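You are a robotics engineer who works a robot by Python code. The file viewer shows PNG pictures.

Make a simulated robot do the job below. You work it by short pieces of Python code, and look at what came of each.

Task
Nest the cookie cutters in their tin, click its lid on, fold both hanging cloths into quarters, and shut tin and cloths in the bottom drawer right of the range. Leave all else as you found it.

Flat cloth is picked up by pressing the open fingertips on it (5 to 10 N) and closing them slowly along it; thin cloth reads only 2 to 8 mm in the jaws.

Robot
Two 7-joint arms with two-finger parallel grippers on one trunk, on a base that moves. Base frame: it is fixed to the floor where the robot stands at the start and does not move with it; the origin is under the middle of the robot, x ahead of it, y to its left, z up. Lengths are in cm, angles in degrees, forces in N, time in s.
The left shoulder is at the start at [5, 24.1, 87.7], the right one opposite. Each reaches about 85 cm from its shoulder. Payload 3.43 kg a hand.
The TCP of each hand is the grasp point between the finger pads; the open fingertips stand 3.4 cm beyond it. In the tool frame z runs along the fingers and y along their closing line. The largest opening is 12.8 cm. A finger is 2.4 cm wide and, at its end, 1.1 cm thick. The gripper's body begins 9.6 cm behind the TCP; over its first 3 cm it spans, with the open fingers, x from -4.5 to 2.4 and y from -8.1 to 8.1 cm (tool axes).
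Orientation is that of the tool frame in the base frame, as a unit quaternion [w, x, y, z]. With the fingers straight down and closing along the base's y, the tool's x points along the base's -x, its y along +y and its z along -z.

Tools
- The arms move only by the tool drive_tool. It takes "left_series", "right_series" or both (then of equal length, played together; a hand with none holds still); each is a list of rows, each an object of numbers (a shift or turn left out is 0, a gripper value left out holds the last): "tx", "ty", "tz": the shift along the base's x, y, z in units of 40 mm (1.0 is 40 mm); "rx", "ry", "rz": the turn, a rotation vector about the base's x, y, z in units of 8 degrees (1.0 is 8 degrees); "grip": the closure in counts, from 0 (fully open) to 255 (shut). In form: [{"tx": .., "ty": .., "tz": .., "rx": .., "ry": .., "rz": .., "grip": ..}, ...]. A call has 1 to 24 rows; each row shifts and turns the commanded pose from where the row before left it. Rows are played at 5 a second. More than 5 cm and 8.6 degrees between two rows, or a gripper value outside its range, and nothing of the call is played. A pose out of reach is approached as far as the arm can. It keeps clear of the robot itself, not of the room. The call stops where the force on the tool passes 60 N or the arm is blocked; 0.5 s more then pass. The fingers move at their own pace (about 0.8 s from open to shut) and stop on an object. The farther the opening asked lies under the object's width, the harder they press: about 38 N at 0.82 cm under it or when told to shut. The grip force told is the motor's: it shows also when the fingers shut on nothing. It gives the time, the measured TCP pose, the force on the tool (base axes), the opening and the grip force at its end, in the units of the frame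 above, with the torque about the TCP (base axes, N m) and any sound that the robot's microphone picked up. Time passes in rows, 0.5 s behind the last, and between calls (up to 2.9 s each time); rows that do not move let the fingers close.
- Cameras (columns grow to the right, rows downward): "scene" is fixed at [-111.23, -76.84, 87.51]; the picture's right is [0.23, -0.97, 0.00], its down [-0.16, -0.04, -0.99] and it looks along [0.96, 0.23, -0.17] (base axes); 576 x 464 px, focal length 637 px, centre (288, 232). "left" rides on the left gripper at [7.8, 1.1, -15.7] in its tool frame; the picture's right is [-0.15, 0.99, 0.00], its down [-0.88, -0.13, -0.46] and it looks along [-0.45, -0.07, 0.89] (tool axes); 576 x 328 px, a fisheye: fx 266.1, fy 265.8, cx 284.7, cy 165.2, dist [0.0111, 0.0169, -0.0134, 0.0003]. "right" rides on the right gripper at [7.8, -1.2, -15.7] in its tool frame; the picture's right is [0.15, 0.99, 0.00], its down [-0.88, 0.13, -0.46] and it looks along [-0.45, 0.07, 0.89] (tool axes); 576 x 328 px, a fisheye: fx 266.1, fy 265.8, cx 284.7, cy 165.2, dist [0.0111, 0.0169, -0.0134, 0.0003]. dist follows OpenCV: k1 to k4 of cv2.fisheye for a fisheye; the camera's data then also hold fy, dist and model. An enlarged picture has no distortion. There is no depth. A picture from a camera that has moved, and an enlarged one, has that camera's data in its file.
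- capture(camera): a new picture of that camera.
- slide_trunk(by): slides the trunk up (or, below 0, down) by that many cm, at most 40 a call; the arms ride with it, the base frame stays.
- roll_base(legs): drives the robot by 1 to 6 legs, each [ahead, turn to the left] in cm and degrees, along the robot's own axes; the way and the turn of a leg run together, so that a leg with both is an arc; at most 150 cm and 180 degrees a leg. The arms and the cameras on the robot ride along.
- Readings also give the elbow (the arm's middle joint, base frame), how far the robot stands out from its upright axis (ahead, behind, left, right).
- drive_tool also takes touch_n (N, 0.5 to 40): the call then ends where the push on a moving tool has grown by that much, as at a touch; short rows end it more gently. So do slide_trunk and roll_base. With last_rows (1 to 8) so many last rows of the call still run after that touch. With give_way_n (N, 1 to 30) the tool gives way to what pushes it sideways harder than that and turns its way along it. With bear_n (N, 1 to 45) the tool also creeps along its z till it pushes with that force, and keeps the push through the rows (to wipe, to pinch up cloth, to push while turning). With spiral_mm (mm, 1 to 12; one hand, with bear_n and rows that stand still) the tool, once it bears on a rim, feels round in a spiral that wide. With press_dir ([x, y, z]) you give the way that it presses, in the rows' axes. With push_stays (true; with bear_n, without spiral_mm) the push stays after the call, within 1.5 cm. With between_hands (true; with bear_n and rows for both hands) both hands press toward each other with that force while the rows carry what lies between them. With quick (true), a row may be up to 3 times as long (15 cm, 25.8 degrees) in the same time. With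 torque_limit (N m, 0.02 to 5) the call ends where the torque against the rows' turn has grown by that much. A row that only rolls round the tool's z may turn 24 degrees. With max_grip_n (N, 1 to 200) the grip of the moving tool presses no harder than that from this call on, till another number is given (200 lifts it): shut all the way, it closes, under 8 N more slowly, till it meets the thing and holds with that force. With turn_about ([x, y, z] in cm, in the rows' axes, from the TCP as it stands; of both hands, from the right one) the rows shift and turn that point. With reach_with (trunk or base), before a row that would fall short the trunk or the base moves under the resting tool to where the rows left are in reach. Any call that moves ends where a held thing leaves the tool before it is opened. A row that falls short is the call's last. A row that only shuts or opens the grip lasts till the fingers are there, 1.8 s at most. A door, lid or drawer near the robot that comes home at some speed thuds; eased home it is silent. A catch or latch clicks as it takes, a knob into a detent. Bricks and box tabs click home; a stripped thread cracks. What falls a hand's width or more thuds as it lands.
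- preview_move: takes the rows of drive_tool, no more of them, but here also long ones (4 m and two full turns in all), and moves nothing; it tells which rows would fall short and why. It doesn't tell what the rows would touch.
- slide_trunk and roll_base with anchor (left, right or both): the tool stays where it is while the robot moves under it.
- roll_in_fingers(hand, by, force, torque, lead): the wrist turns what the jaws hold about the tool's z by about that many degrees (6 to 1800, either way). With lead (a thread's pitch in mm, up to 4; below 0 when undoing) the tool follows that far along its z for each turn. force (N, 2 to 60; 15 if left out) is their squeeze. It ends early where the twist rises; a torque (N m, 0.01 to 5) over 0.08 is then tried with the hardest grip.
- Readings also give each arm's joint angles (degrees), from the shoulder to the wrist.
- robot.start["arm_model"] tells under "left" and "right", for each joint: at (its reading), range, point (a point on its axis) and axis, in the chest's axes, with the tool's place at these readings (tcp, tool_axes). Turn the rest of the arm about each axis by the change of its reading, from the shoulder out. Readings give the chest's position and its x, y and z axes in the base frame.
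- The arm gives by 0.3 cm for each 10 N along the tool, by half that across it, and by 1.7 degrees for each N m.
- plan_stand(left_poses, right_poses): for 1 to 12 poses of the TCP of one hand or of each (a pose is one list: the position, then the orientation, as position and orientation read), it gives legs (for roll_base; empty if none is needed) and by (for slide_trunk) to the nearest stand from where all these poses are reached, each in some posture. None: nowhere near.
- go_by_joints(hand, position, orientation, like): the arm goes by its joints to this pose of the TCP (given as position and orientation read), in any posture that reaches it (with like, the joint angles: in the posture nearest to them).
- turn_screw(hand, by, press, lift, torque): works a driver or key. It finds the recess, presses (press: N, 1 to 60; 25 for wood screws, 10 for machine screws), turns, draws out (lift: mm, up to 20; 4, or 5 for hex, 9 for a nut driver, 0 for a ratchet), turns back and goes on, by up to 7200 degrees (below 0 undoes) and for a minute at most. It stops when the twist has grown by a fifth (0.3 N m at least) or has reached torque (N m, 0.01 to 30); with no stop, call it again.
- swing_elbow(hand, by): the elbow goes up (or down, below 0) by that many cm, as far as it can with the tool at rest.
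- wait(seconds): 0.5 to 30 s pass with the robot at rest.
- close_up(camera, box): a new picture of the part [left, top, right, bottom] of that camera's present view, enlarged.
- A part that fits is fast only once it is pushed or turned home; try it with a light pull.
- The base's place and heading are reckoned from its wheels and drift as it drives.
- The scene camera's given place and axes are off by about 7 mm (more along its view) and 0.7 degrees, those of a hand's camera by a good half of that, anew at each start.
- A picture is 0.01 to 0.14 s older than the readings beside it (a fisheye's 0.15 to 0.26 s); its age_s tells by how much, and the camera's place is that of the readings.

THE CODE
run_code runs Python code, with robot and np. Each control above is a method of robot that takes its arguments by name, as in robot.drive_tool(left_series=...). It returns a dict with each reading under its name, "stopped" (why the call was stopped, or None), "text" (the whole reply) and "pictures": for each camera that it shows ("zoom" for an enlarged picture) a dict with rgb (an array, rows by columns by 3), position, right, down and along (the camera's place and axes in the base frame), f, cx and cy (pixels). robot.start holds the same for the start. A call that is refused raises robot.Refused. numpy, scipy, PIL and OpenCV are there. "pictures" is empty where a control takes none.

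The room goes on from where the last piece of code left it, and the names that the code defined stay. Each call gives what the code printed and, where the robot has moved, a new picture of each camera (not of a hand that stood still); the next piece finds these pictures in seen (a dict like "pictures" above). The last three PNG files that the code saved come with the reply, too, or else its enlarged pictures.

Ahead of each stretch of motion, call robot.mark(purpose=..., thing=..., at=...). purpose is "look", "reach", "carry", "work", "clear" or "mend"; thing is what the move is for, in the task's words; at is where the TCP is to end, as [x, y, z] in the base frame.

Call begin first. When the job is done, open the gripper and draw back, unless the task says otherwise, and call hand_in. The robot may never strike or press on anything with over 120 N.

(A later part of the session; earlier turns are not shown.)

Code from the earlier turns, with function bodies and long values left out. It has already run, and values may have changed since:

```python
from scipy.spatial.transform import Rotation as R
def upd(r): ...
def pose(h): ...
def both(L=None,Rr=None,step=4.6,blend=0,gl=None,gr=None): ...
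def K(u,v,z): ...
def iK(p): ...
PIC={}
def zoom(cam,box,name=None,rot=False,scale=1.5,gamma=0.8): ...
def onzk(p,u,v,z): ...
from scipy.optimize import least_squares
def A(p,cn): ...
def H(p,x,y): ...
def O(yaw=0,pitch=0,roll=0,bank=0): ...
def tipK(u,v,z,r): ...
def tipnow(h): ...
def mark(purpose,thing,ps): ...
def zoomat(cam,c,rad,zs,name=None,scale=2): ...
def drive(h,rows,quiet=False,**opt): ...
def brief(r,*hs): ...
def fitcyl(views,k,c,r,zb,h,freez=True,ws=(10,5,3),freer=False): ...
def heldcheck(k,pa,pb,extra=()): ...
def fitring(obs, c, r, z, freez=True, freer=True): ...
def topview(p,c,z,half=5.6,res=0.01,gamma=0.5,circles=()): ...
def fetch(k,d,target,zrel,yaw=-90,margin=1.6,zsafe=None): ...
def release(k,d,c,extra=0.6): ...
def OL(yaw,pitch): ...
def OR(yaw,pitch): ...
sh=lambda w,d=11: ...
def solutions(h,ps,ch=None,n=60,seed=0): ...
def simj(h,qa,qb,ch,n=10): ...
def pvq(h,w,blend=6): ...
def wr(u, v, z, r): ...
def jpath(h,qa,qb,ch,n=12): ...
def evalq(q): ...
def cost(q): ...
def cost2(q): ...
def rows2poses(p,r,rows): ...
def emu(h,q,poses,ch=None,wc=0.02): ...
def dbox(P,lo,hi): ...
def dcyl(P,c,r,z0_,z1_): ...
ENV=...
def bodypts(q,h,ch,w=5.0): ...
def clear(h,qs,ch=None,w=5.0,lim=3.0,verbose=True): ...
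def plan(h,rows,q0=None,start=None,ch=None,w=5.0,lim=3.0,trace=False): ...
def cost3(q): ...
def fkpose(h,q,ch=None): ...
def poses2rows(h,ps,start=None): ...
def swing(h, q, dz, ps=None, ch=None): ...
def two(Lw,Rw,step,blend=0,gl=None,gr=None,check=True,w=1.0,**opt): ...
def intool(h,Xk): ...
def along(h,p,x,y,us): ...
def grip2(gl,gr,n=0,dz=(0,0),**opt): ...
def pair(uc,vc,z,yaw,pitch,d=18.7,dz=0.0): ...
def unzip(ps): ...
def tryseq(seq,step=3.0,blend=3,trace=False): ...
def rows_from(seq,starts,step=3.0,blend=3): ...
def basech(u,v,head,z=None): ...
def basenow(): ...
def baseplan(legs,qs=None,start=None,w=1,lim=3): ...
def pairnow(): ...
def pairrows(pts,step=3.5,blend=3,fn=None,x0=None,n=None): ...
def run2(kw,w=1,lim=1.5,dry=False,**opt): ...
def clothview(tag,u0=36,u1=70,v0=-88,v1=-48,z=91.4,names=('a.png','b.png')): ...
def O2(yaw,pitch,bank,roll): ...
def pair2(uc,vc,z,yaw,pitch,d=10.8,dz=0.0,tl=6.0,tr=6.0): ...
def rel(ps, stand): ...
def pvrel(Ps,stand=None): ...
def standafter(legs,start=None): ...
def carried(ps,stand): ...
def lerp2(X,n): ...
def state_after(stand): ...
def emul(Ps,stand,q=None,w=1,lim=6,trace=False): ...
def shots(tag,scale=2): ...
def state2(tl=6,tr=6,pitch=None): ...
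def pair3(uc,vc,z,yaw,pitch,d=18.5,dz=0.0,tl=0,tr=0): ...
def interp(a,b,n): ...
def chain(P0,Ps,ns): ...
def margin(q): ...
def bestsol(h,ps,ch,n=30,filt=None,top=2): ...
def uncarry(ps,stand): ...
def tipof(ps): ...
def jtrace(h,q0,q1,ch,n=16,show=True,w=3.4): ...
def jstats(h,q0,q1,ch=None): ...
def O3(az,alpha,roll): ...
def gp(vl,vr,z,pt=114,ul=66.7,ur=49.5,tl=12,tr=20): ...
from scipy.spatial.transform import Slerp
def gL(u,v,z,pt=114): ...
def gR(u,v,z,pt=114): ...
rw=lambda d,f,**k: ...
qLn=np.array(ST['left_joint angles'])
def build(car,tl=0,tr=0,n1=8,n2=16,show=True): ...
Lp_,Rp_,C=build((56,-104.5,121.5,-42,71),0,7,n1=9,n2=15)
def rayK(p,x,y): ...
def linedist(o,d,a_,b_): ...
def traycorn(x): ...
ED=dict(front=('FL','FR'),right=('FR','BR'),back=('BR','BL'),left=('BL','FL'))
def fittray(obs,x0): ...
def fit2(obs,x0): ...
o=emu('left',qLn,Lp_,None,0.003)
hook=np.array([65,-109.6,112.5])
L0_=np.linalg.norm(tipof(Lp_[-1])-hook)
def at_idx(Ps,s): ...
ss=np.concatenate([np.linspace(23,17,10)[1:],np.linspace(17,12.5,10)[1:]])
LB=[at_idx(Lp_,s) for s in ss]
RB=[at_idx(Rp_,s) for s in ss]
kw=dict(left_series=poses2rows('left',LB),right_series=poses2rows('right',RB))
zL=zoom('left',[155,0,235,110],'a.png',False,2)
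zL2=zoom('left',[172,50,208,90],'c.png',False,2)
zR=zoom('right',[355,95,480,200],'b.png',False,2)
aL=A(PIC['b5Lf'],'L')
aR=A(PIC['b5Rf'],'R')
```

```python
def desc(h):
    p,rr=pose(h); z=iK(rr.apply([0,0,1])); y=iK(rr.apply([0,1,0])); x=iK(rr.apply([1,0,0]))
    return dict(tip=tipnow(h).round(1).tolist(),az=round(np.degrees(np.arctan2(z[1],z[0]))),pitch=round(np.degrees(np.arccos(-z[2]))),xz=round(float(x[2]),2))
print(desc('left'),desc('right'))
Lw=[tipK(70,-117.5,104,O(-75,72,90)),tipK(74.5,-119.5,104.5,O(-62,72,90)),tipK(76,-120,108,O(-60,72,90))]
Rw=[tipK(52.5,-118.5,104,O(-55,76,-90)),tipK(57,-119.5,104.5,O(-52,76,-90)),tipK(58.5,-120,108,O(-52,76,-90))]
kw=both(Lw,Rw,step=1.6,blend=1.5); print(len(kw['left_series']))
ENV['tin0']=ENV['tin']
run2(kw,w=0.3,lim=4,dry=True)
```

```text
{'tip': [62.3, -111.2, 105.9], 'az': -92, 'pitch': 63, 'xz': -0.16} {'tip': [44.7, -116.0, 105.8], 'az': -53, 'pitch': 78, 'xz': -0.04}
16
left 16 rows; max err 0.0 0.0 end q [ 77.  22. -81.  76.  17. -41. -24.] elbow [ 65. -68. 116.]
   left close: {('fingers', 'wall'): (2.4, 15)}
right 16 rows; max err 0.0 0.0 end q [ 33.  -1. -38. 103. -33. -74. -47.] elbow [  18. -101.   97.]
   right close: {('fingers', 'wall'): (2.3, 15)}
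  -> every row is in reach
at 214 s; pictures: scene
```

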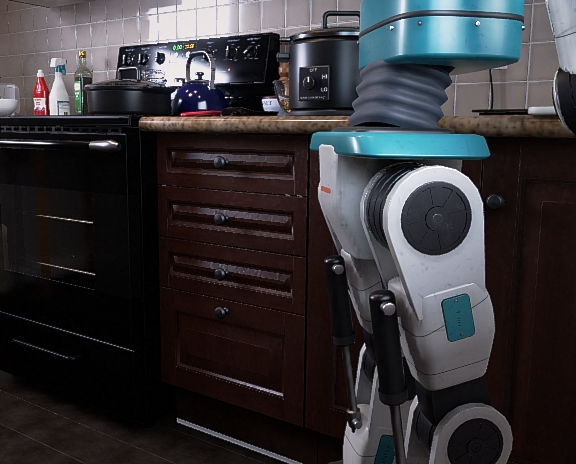

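```python
mark('mend','blue cloth',Lw[-1])
r=run2(kw,w=0.3,lim=2)
shots('b6')
zL=zoomat('left',K(69,-116,94),6,[91.3,98],'c.png',2); PIC['b6L']=zL
aL=A(PIC['b6Lf'],'L'); aR=A(PIC['b6Rf'],'R')
```

```text
left 16 rows; max err 0.0 0.0 end q [ 77.  22. -81.  76.  17. -41. -24.] elbow [ 65. -68. 116.]
   left close: {}
right 16 rows; max err 0.0 0.0 end q [ 33.  -1. -38. 103. -33. -74. -47.] elbow [  18. -101.   97.]
   right close: {}
  -> every row is in reach
t 217.5 stopped: None {}
  left tip [  76.02 -119.96  107.92] F [-0.7, -0.5, -2.8] T [0.23, -0.1, 0.03] open 0.25 gf 38.2 elb [ 65. -68. 117.] j [78, 22, -83, 76, 17, -42, -22]
  right tip [  58.55 -120.01  108.03] F [-1.7, -2.7, -1.0] T [-0.16, -0.1, 0.34] open 0.18 gf 37.3 elb [  18. -100.   97.] j [32, -2, -37, 103, -34, -74, -48]
   {'stops so far': 1}
at 218 s; pictures: scene, right, left, a.png, b.png, c.png
```

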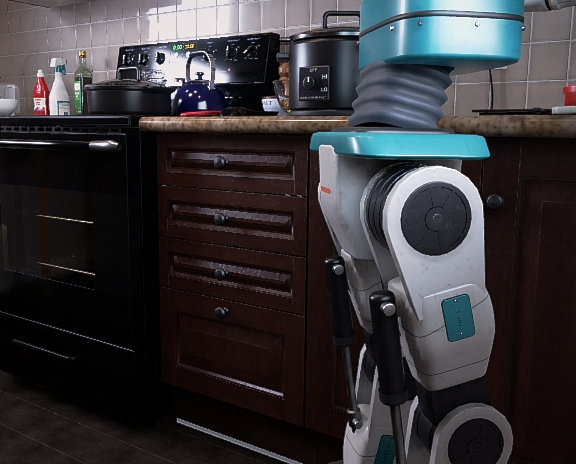

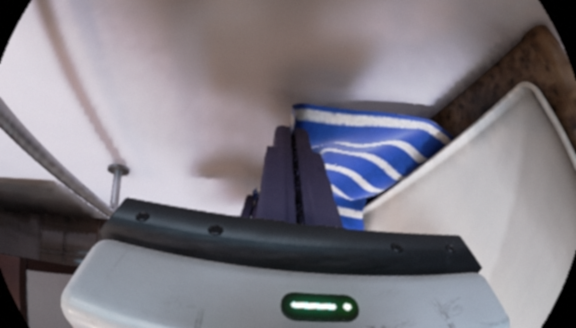

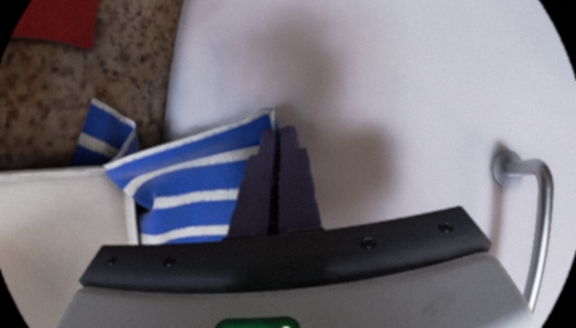

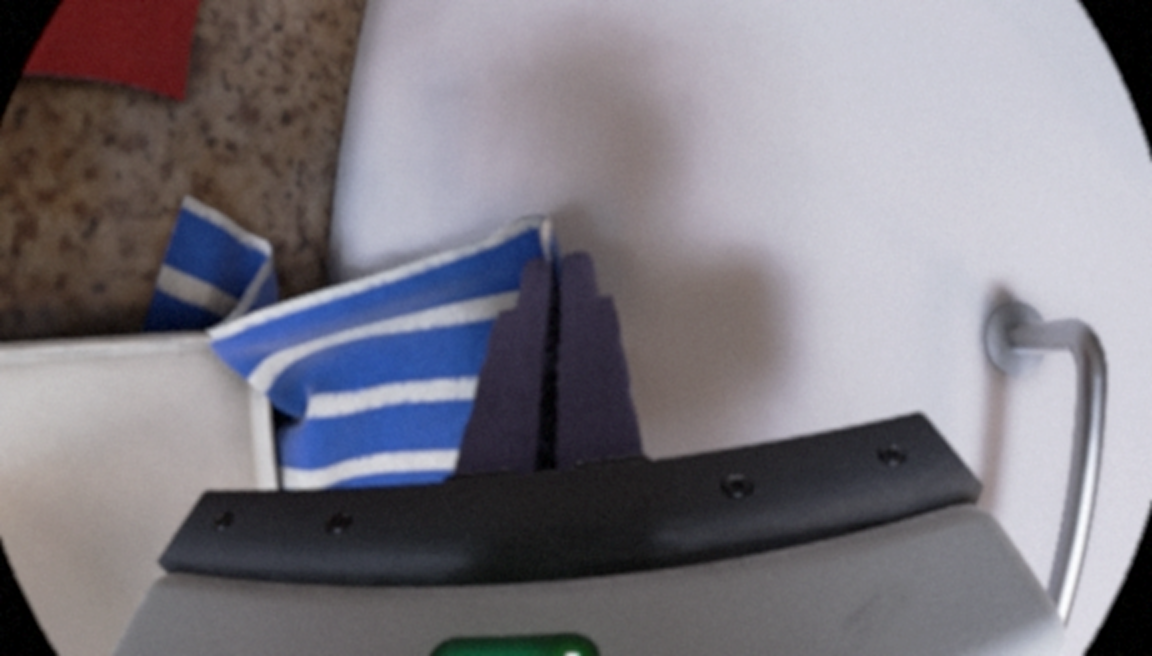

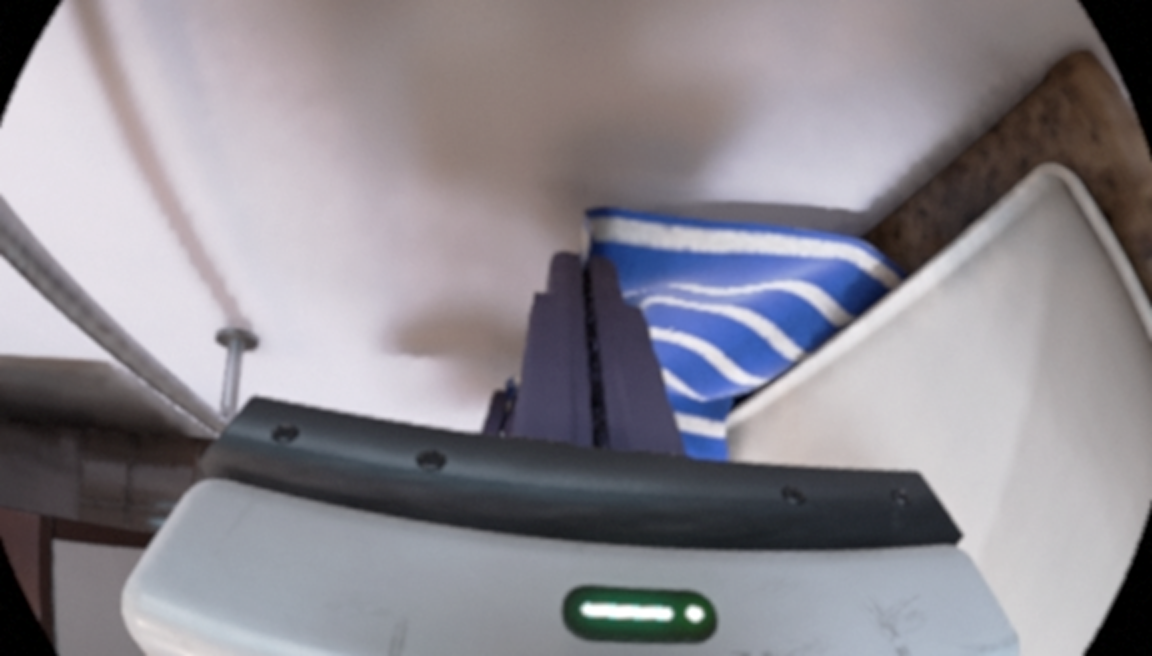

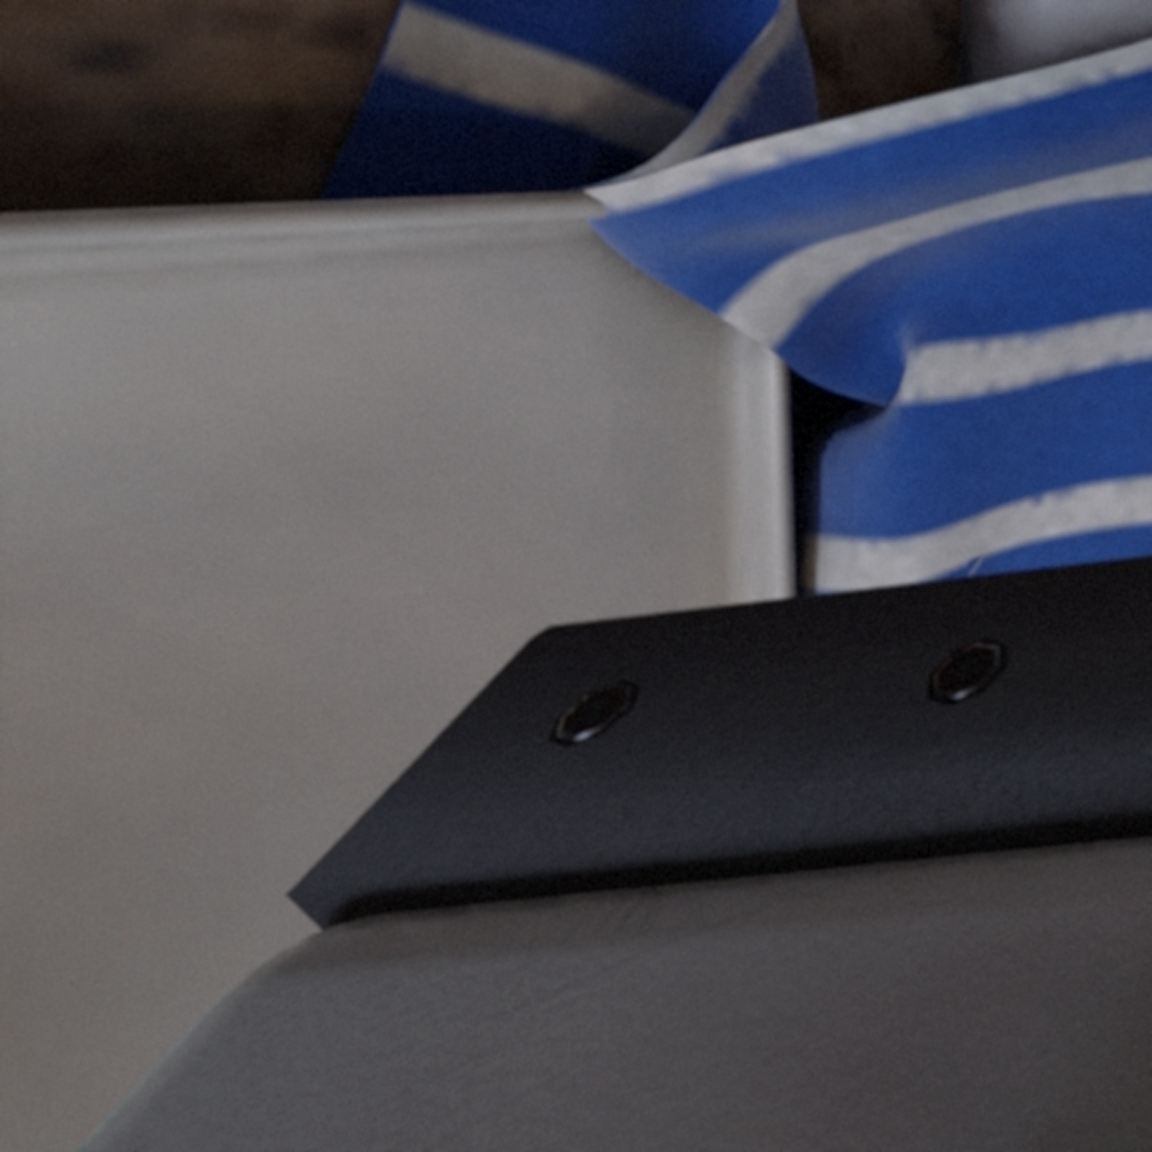

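```python
TW,TL_=30.0,35.0
zz=A(PIC['b6L'],'L')
obs=[('back',zz,20,211),('back',zz,560,191),('right',zz,790,400),('right',zz,795,590),('back',aL,5,343),('right',aR,760,388),('right',aR,900,272),('right',aR,1030,172),('front',aR,1082,190),('front',aR,1148,305)]
def fit3(obs,x0):
    rs=[(e,rayK(p,x,y)) for e,p,x,y in obs]
    f=lambda x:[linedist(o,d,*[traycorn(x)[k] for k in ED[e]]) for e,(o,d) in rs]+[2*(traycorn(x)[k][2]-93.0) for k in('FL','BL')]
    s=least_squares(f,x0); return s.x,np.round(s.fun,2)
x,res=fit3(obs,[56,-100,93,0,0,0]); print(res); print(np.degrees(x[3:]).round(1),{k:v.round(1).tolist() for k,v in traycorn(x).items()})
zL=zoom('left',[92,150,132,190],'a.png',False,2); PIC['b6L2']=zL
print('hook',onzk(*H(zz,588,200),traycorn(x)['BR'][2]).round(1))
zS=zoom('scene',[476,60,576,140],'c.png',False,2)
```

```text
[-0.08 -0.29 -0.21 -0.34  0.05  0.55  0.32 -0.35 -0.08 -0.24  0.03 -0.03]
[-7.5 -0.4  7.3] {'FL': [40.1, -83.8, 93.0], 'FR': [44.5, -118.2, 97.6], 'BR': [74.2, -114.4, 97.6], 'BL': [69.8, -80.0, 93.0]}
hook [  73.5 -111.6   97.6]
at 218 s; pictures: a.png, c.png
```

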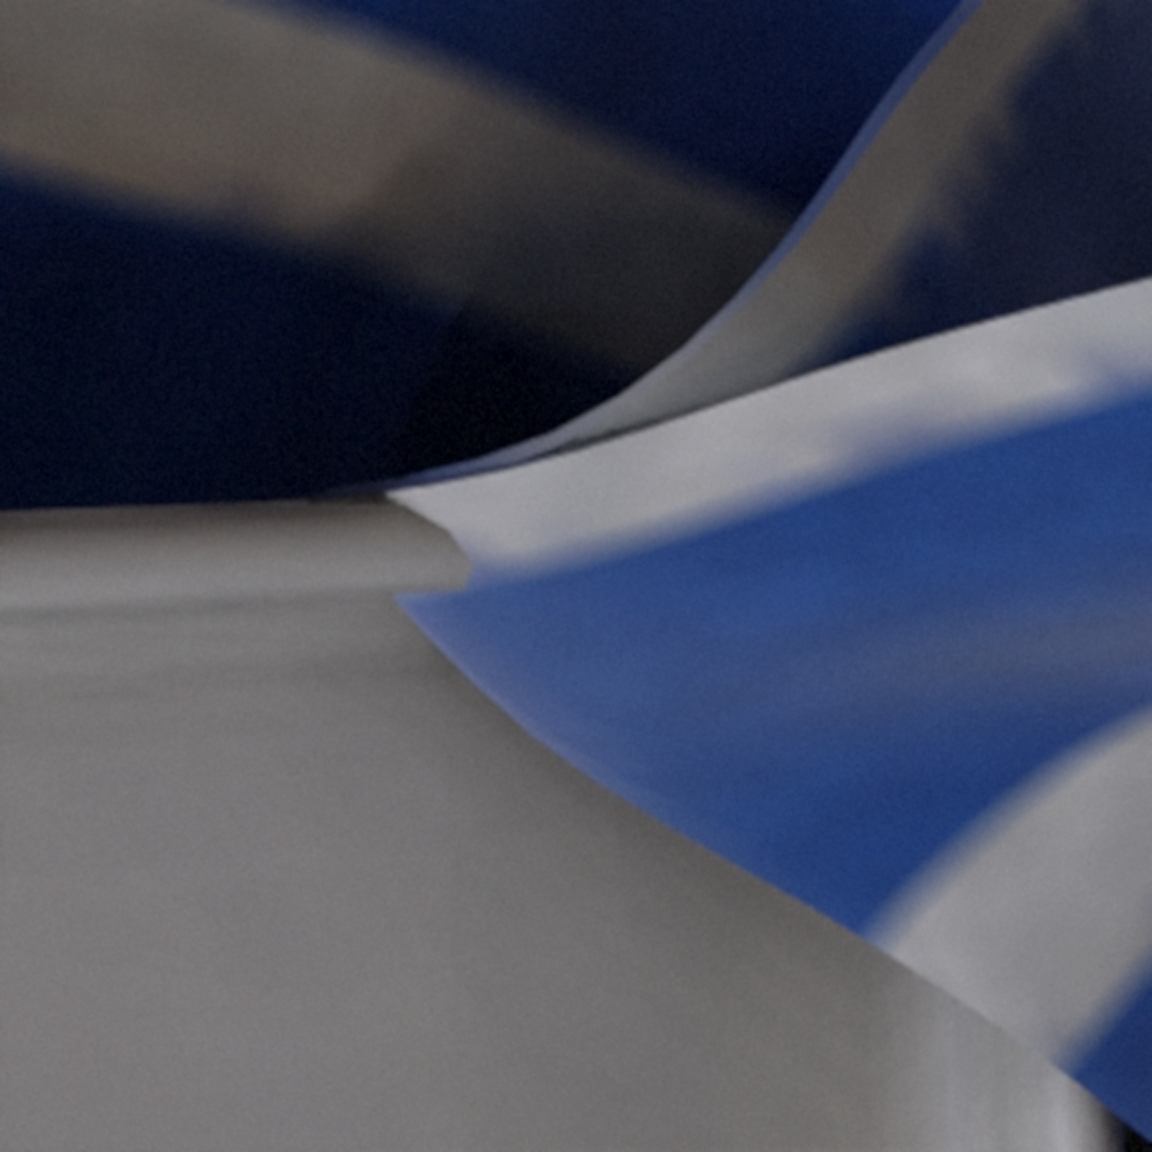

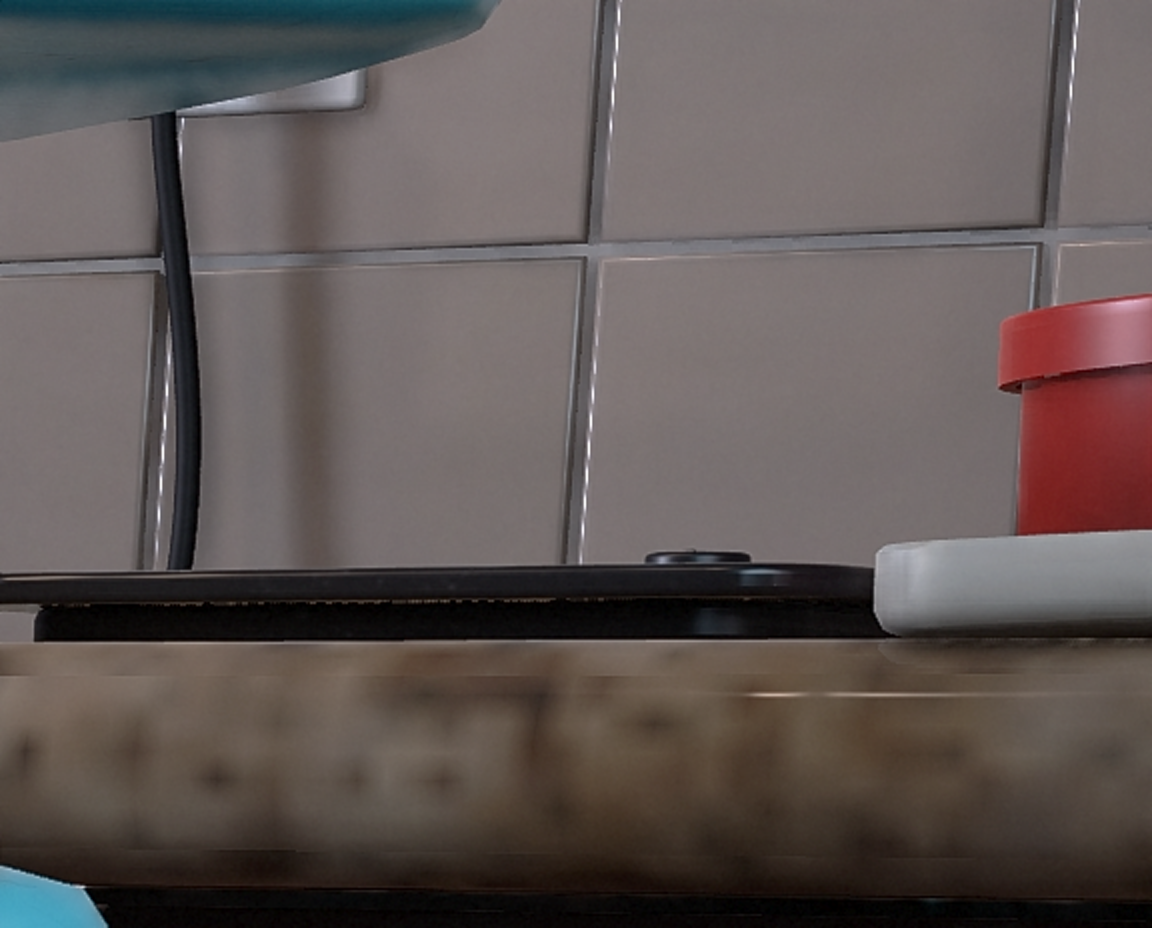

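```python
r=upd(robot.wait(seconds=4)); brief(r)
zL=zoom('left',[92,150,132,190],'a.png',False,2); PIC['b7L2']=zL
def fit4(obs,x0,tilt):
    rs=[(e,rayK(p,x,y)) for e,p,x,y in obs]
    full=lambda y:np.array([y[0],y[1],93.0+17.5*np.sin(np.radians(tilt)),-np.radians(tilt),0,y[2]])
    f=lambda y:[linedist(o,d,*[traycorn(full(y))[k] for k in ED[e]]) for e,(o,d) in rs]
    s=least_squares(f,x0); return full(s.x),np.round(s.fun,2)
for tl_ in(0,2,4):
    x,res=fit4(obs,[57,-101,0],tl_); print(tl_,res,np.degrees(x[3:]).round(1),{k:v.round(1).tolist() for k,v in traycorn(x).items()},onzk(*H(zz,588,200),traycorn(x)['BR'][2]).round(1))
```

```text
t 221.8 stopped: None {}
  left tip [  75.99 -119.98  107.89] F [-0.7, -0.6, -2.8] T [0.21, -0.11, 0.04] open 0.25 gf 37.9 elb [ 65. -68. 117.] j [78, 22, -82, 76, 17, -42, -22]
  right tip [  58.55 -120.    108.  ] F [-1.6, -2.6, -1.0] T [-0.17, -0.11, 0.34] open 0.18 gf 38.1 elb [  18. -100.   97.] j [32, -2, -37, 103, -34, -74, -48]
   {'left_mean force': [-0.72, -0.55, -2.79], 'right_mean force': [-1.65, -2.72, -0.96], 'stops so far': 1}
0 [-0.47 -0.58  0.05 -0.01 -0.41  0.13  0.23 -0.39 -0.76 -0.71] [-0.   0.   5.4] {'FL': [41.4, -85.6, 93.0], 'FR': [44.7, -120.5, 93.0], 'BR': [74.5, -117.6, 93.0], 'BL': [71.3, -82.8, 93.0]} [  73.5 -114.4   93. ]
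2 [-0.38 -0.5  -0.05 -0.12 -0.3   0.26  0.27 -0.35 -0.59 -0.6 ] [-2.   0.   5.7] {'FL': [41.1, -85.0, 93.0], 'FR': [44.6, -119.8, 94.2], 'BR': [74.5, -116.8, 94.2], 'BL': [71.0, -82.0, 93.0]} [  73.5 -113.6   94.2]
4 [-0.27 -0.42 -0.12 -0.22 -0.18  0.37  0.3  -0.34 -0.41 -0.47] [-4.   0.   6.2] {'FL': [40.8, -84.5, 93.1], 'FR': [44.6, -119.2, 95.5], 'BR': [74.4, -116.0, 95.4], 'BL': [70.6, -81.3, 92.9]} [  73.5 -112.9   95.4]
at 222 s; pictures: scene, a.png
```

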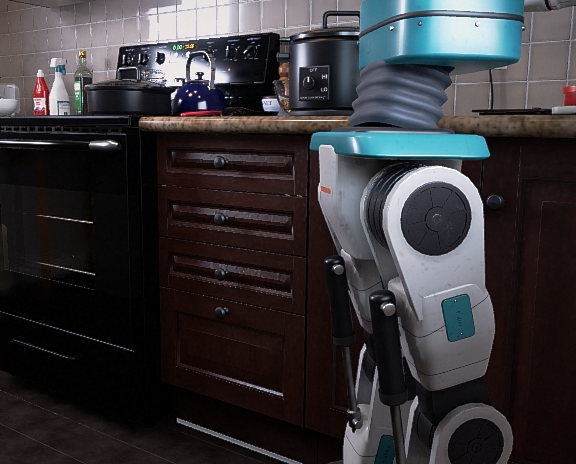

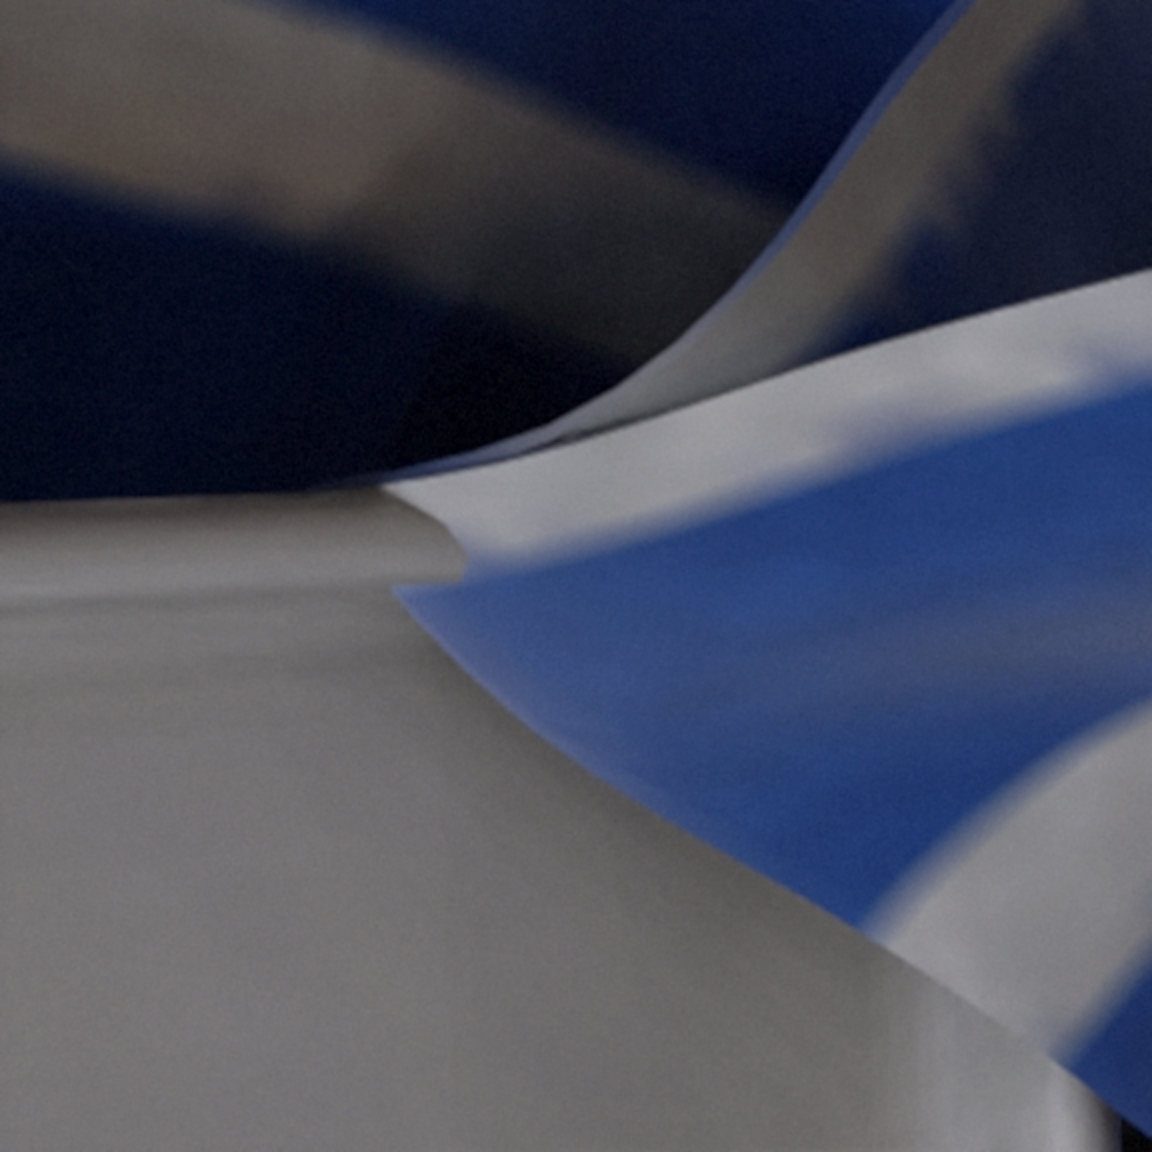

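```python
TIN=np.array([56.0,-89.5,96.87])
Lw=[tipK(73.5,-118.5,106.3,O(-78,66,90)),tipK(70.5,-116,106.0,O(-98,62,90))]
Rw=[tipK(62,-114,100.5,O(-36,62,-90)),tipK(66.3,-110.3,93.7,O(-22,50,-90))]
kw=both(Lw,Rw,step=1.7,blend=2); print(len(kw['left_series']))
pl_=rows2poses(*pose('left'),kw['left_series']); pr_=rows2poses(*pose('right'),kw['right_series'])
print('grip distance',[round(float(np.linalg.norm(tipof(a_)-tipof(b_))),1) for a_,b_ in zip(pl_,pr_)])
print('to hook',[round(float(np.linalg.norm(tipof(a_)-[73.5,-114.4,93])),1) for a_ in pl_])
run2(kw,w=0.3,lim=4,dry=True)
print(robot.preview_move(left_series=poses2rows('left',Lw+[tipK(70.5,-116,111,O(-98,62,90))]),right_series=poses2rows('right',Rw+[tipK(66.3,-110.3,92.4,O(-22,50,-90))]))['text'][:300])
```

```text
16
grip distance [17.1, 16.4, 15.7, 15.1, 14.5, 14.0, 13.7, 13.4, 13.1, 12.9, 12.8, 12.9, 13.2, 13.6, 14.0, 14.2]
to hook [15.9, 15.7, 15.4, 15.0, 14.7, 14.4, 14.1, 13.9, 13.8, 13.7, 13.6, 13.5, 13.5, 13.4, 13.4, 13.4]
left 16 rows; max err 0.0 0.0 end q [  84.   32.  -87.   69.  116.  -31. -125.] elbow [ 67. -63. 120.]
   left close: {('fingers', 'wall'): (2.5, 0)}
right 16 rows; max err 0.0 0.0 end q [ 38.  -1. -39.  87.   7. -70. -68.] elbow [  20. -102.   99.]
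   right close: {('fingers', 'counter'): (1.5, 15), ('fingers', 'wall'): (2.6, 0)}
  -> every row is in reach
every row is in reach
at 222 s; pictures: scene
```

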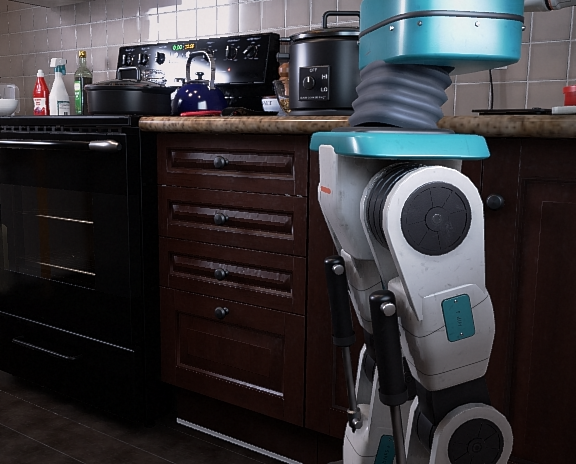

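```python
mark('mend','blue cloth',Rw[-1])
r=run2(kw,w=0.3,lim=1)
if r:
    r=drive('right',[dict() for _ in range(7)],bear_n=10,press_dir=[0,0,-1],push_stays=True)
shots('b8')
zL=zoomat('left',K(71,-114,93),6,[91.3,96],'c.png',2); PIC['b8L']=zL
```

```text
left 16 rows; max err 0.0 0.0 end q [  84.   32.  -87.   69.  116.  -31. -125.] elbow [ 67. -63. 120.]
   left close: {}
right 16 rows; max err 0.0 0.0 end q [ 38.  -1. -39.  87.   7. -70. -68.] elbow [  20. -102.   99.]
   right close: {}
  -> every row is in reach
t 225.5 stopped: None {}
  left tip [  70.5  -116.04  106.09] F [-0.8, -1.6, -2.2] T [-0.27, -0.32, 0.04] open 0.25 gf 37.8 elb [ 67. -63. 120.] j [84, 32, -87, 68, 117, -32, -126]
  right tip [  66.28 -110.35   93.65] F [0.1, -1.4, 2.4] T [0.17, 0.14, 0.23] open 0.18 gf 38.0 elb [  20. -101.   99.] j [37, -3, -38, 87, 5, -70, -70]
   {'stops so far': 1}
t 227.1 stopped: None {}
  right tip [  66.26 -110.4    92.91] F [-0.9, -2.2, 9.0] T [0.01, -0.02, 0.15] open 0.18 gf 37.8 elb [  19. -101.   98.] j [36, -2, -38, 87, 4, -68, -70]
   {'left_mean force': [-0.17, -1.36, -2.4], 'right_mean force': [0.1, -1.95, 4.57], 'right_still pressing with': 10, 'stops so far': 1}
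at 227 s; pictures: scene, right, left, a.png, b.png, c.png
```

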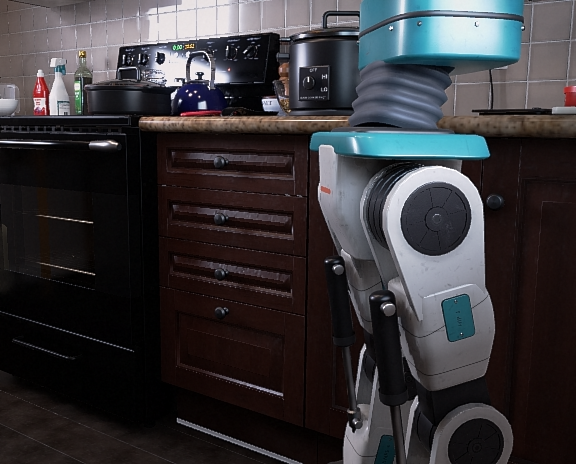

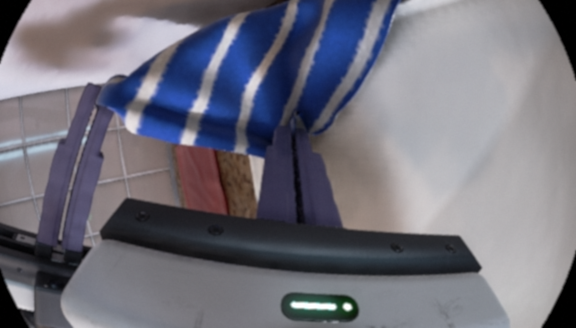

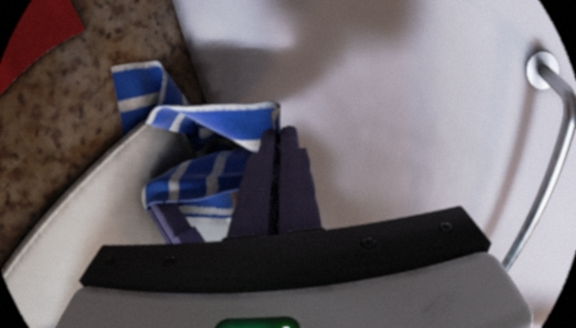

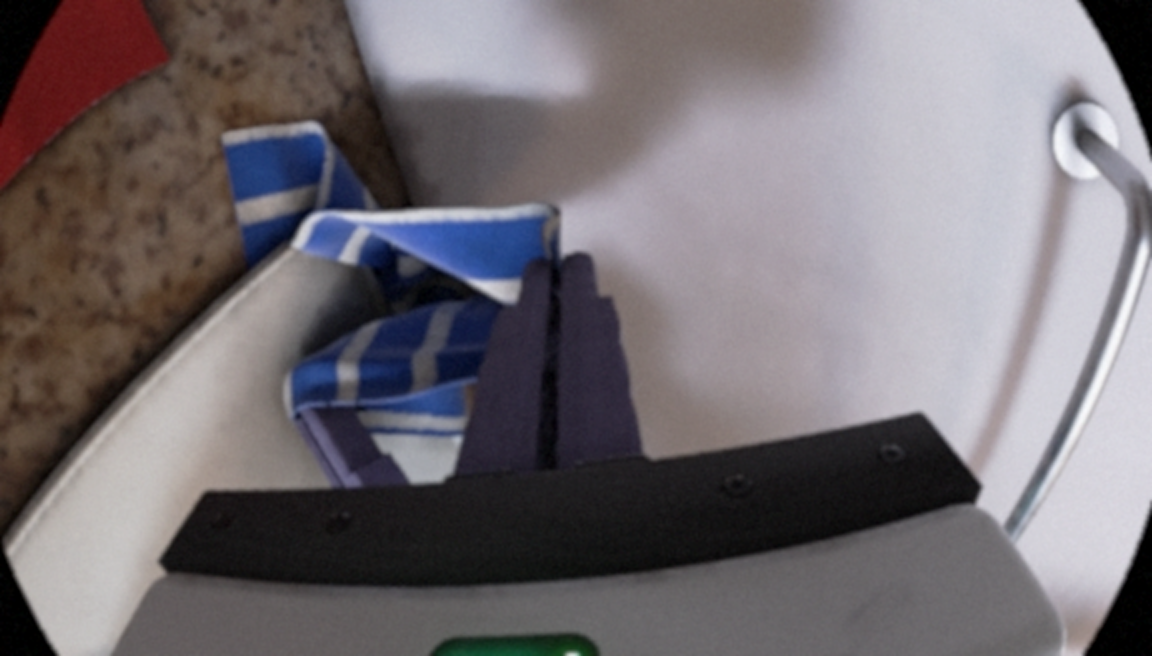

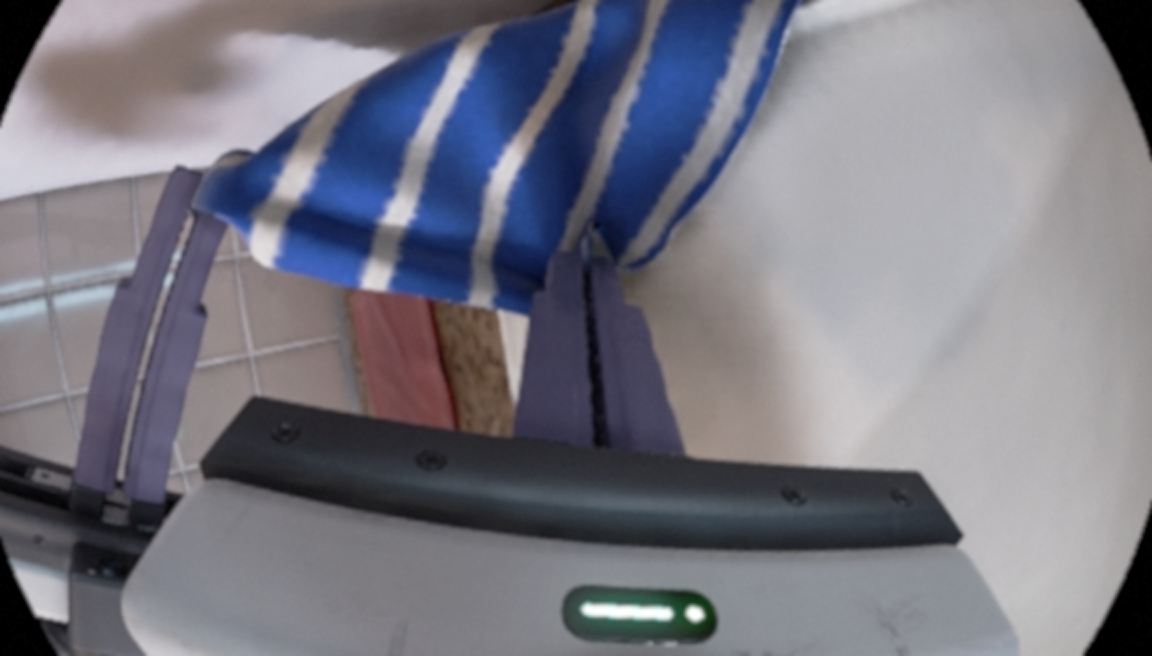

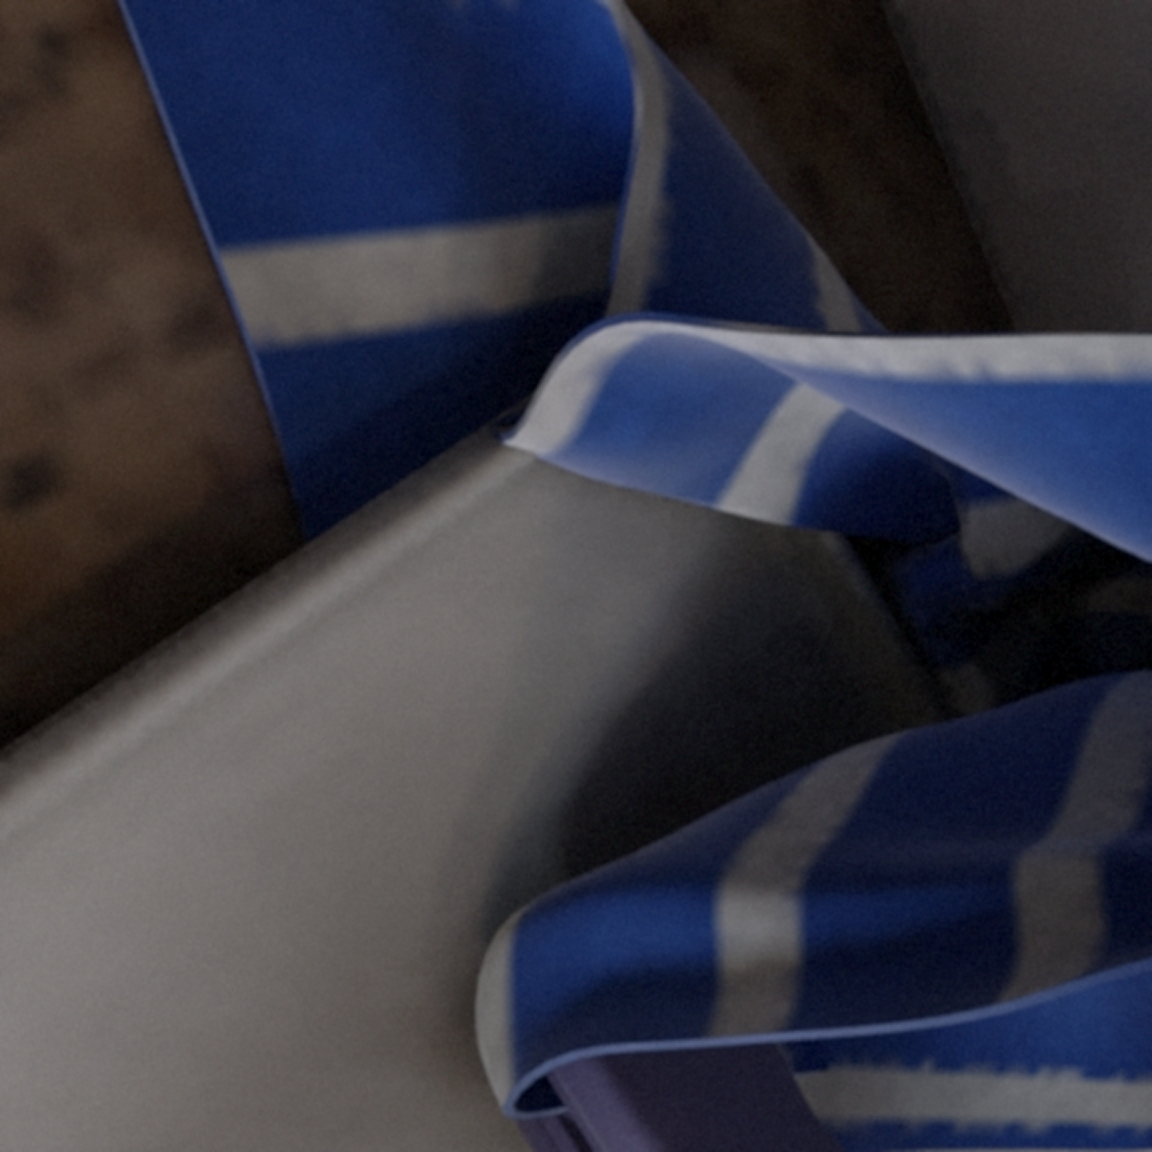

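```python
rows=[dict(tz=0.15)]*3+[dict(tz=0.07)]*10
r=drive('left',rows,touch_n=8); brief(r,'right')
zL=zoomat('left',K(72,-114,93),5,[91.3,96],'a.png',2); PIC['b9L']=zL
zS=zoom('scene',[476,60,576,140],'c.png',False,2)
```

```text
t 228.9 stopped: stopped in row 6 (left hand): the force on the tool changed by as much as was asked; the commanded pose now lies on the row's line, as far along as the tool got {}
  left tip [  70.49 -115.88  107.44] F [0.4, 1.2, -6.5] T [0.04, -0.32, -0.2] open 0.25 gf 38.0 elb [ 67. -63. 120.] j [86, 32, -86, 68, 116, -33, -125]
   {'right_still pressing with': 10, 'stops so far': 1, 'stopped in row 6 (left hand)': "the force on the tool changed by as much as was asked; the commanded pose now lies on the row's line, as far along as the tool got"}
t 228.9 stopped: stopped in row 6 (left hand): the force on the tool changed by as much as was asked; the commanded pose now lies on the row's line, as far along as the tool got {}
  right tip [  66.38 -110.52   92.97] F [-0.2, -3.8, 9.7] T [-0.15, -0.31, -0.02] open 0.18 gf 37.8 elb [  19. -101.   98.] j [36, -2, -38, 87, 4, -68, -70]
   {'right_still pressing with': 10, 'stops so far': 1, 'stopped in row 6 (left hand)': "the force on the tool changed by as much as was asked; the commanded pose now lies on the row's line, as far along as the tool got"}
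at 229 s; pictures: scene, left, a.png, c.png
```

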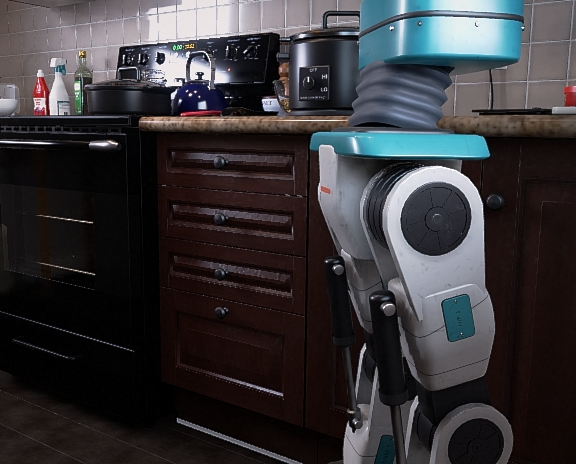

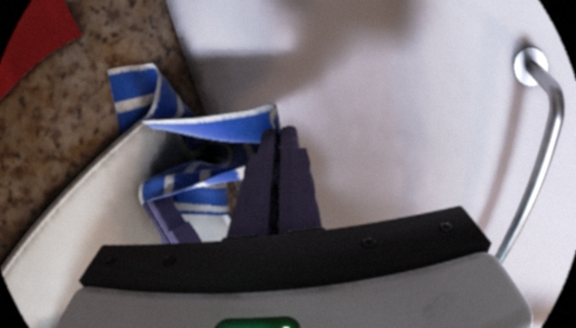

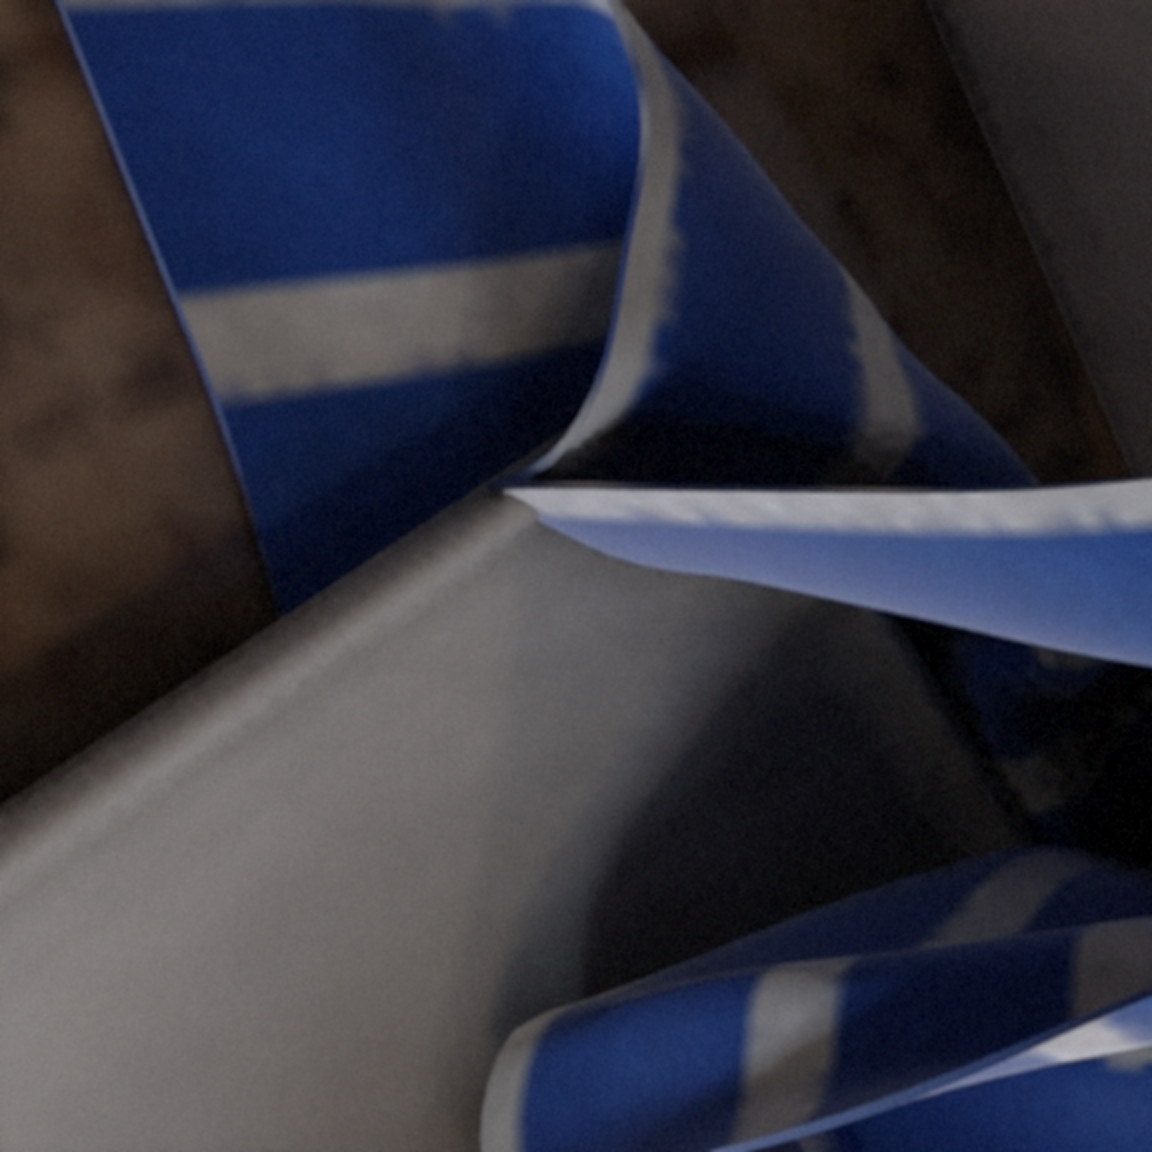

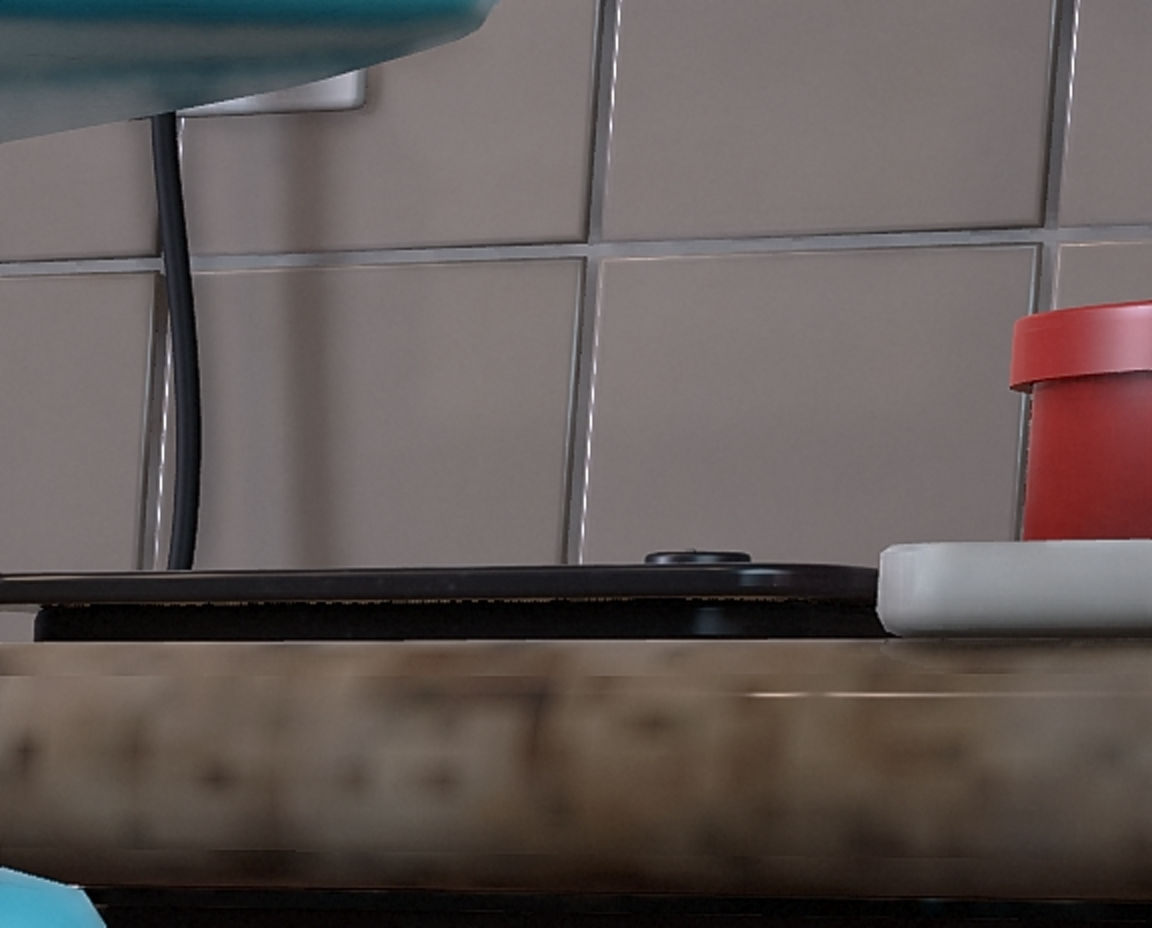

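```python
p=robot.capture(camera='left')['pictures']['left']; print('cam',iK(np.array(p['position'])).round(1))
zL=zoom('left',[130,108,160,138],'a.png',False,2,0.55); PIC['b9L2']=zL
za=A(zL,'L'); print(zL['f'])
```

```text
cam [  80.5 -101.   117.5]
2148.7
at 229 s; pictures: a.png
```

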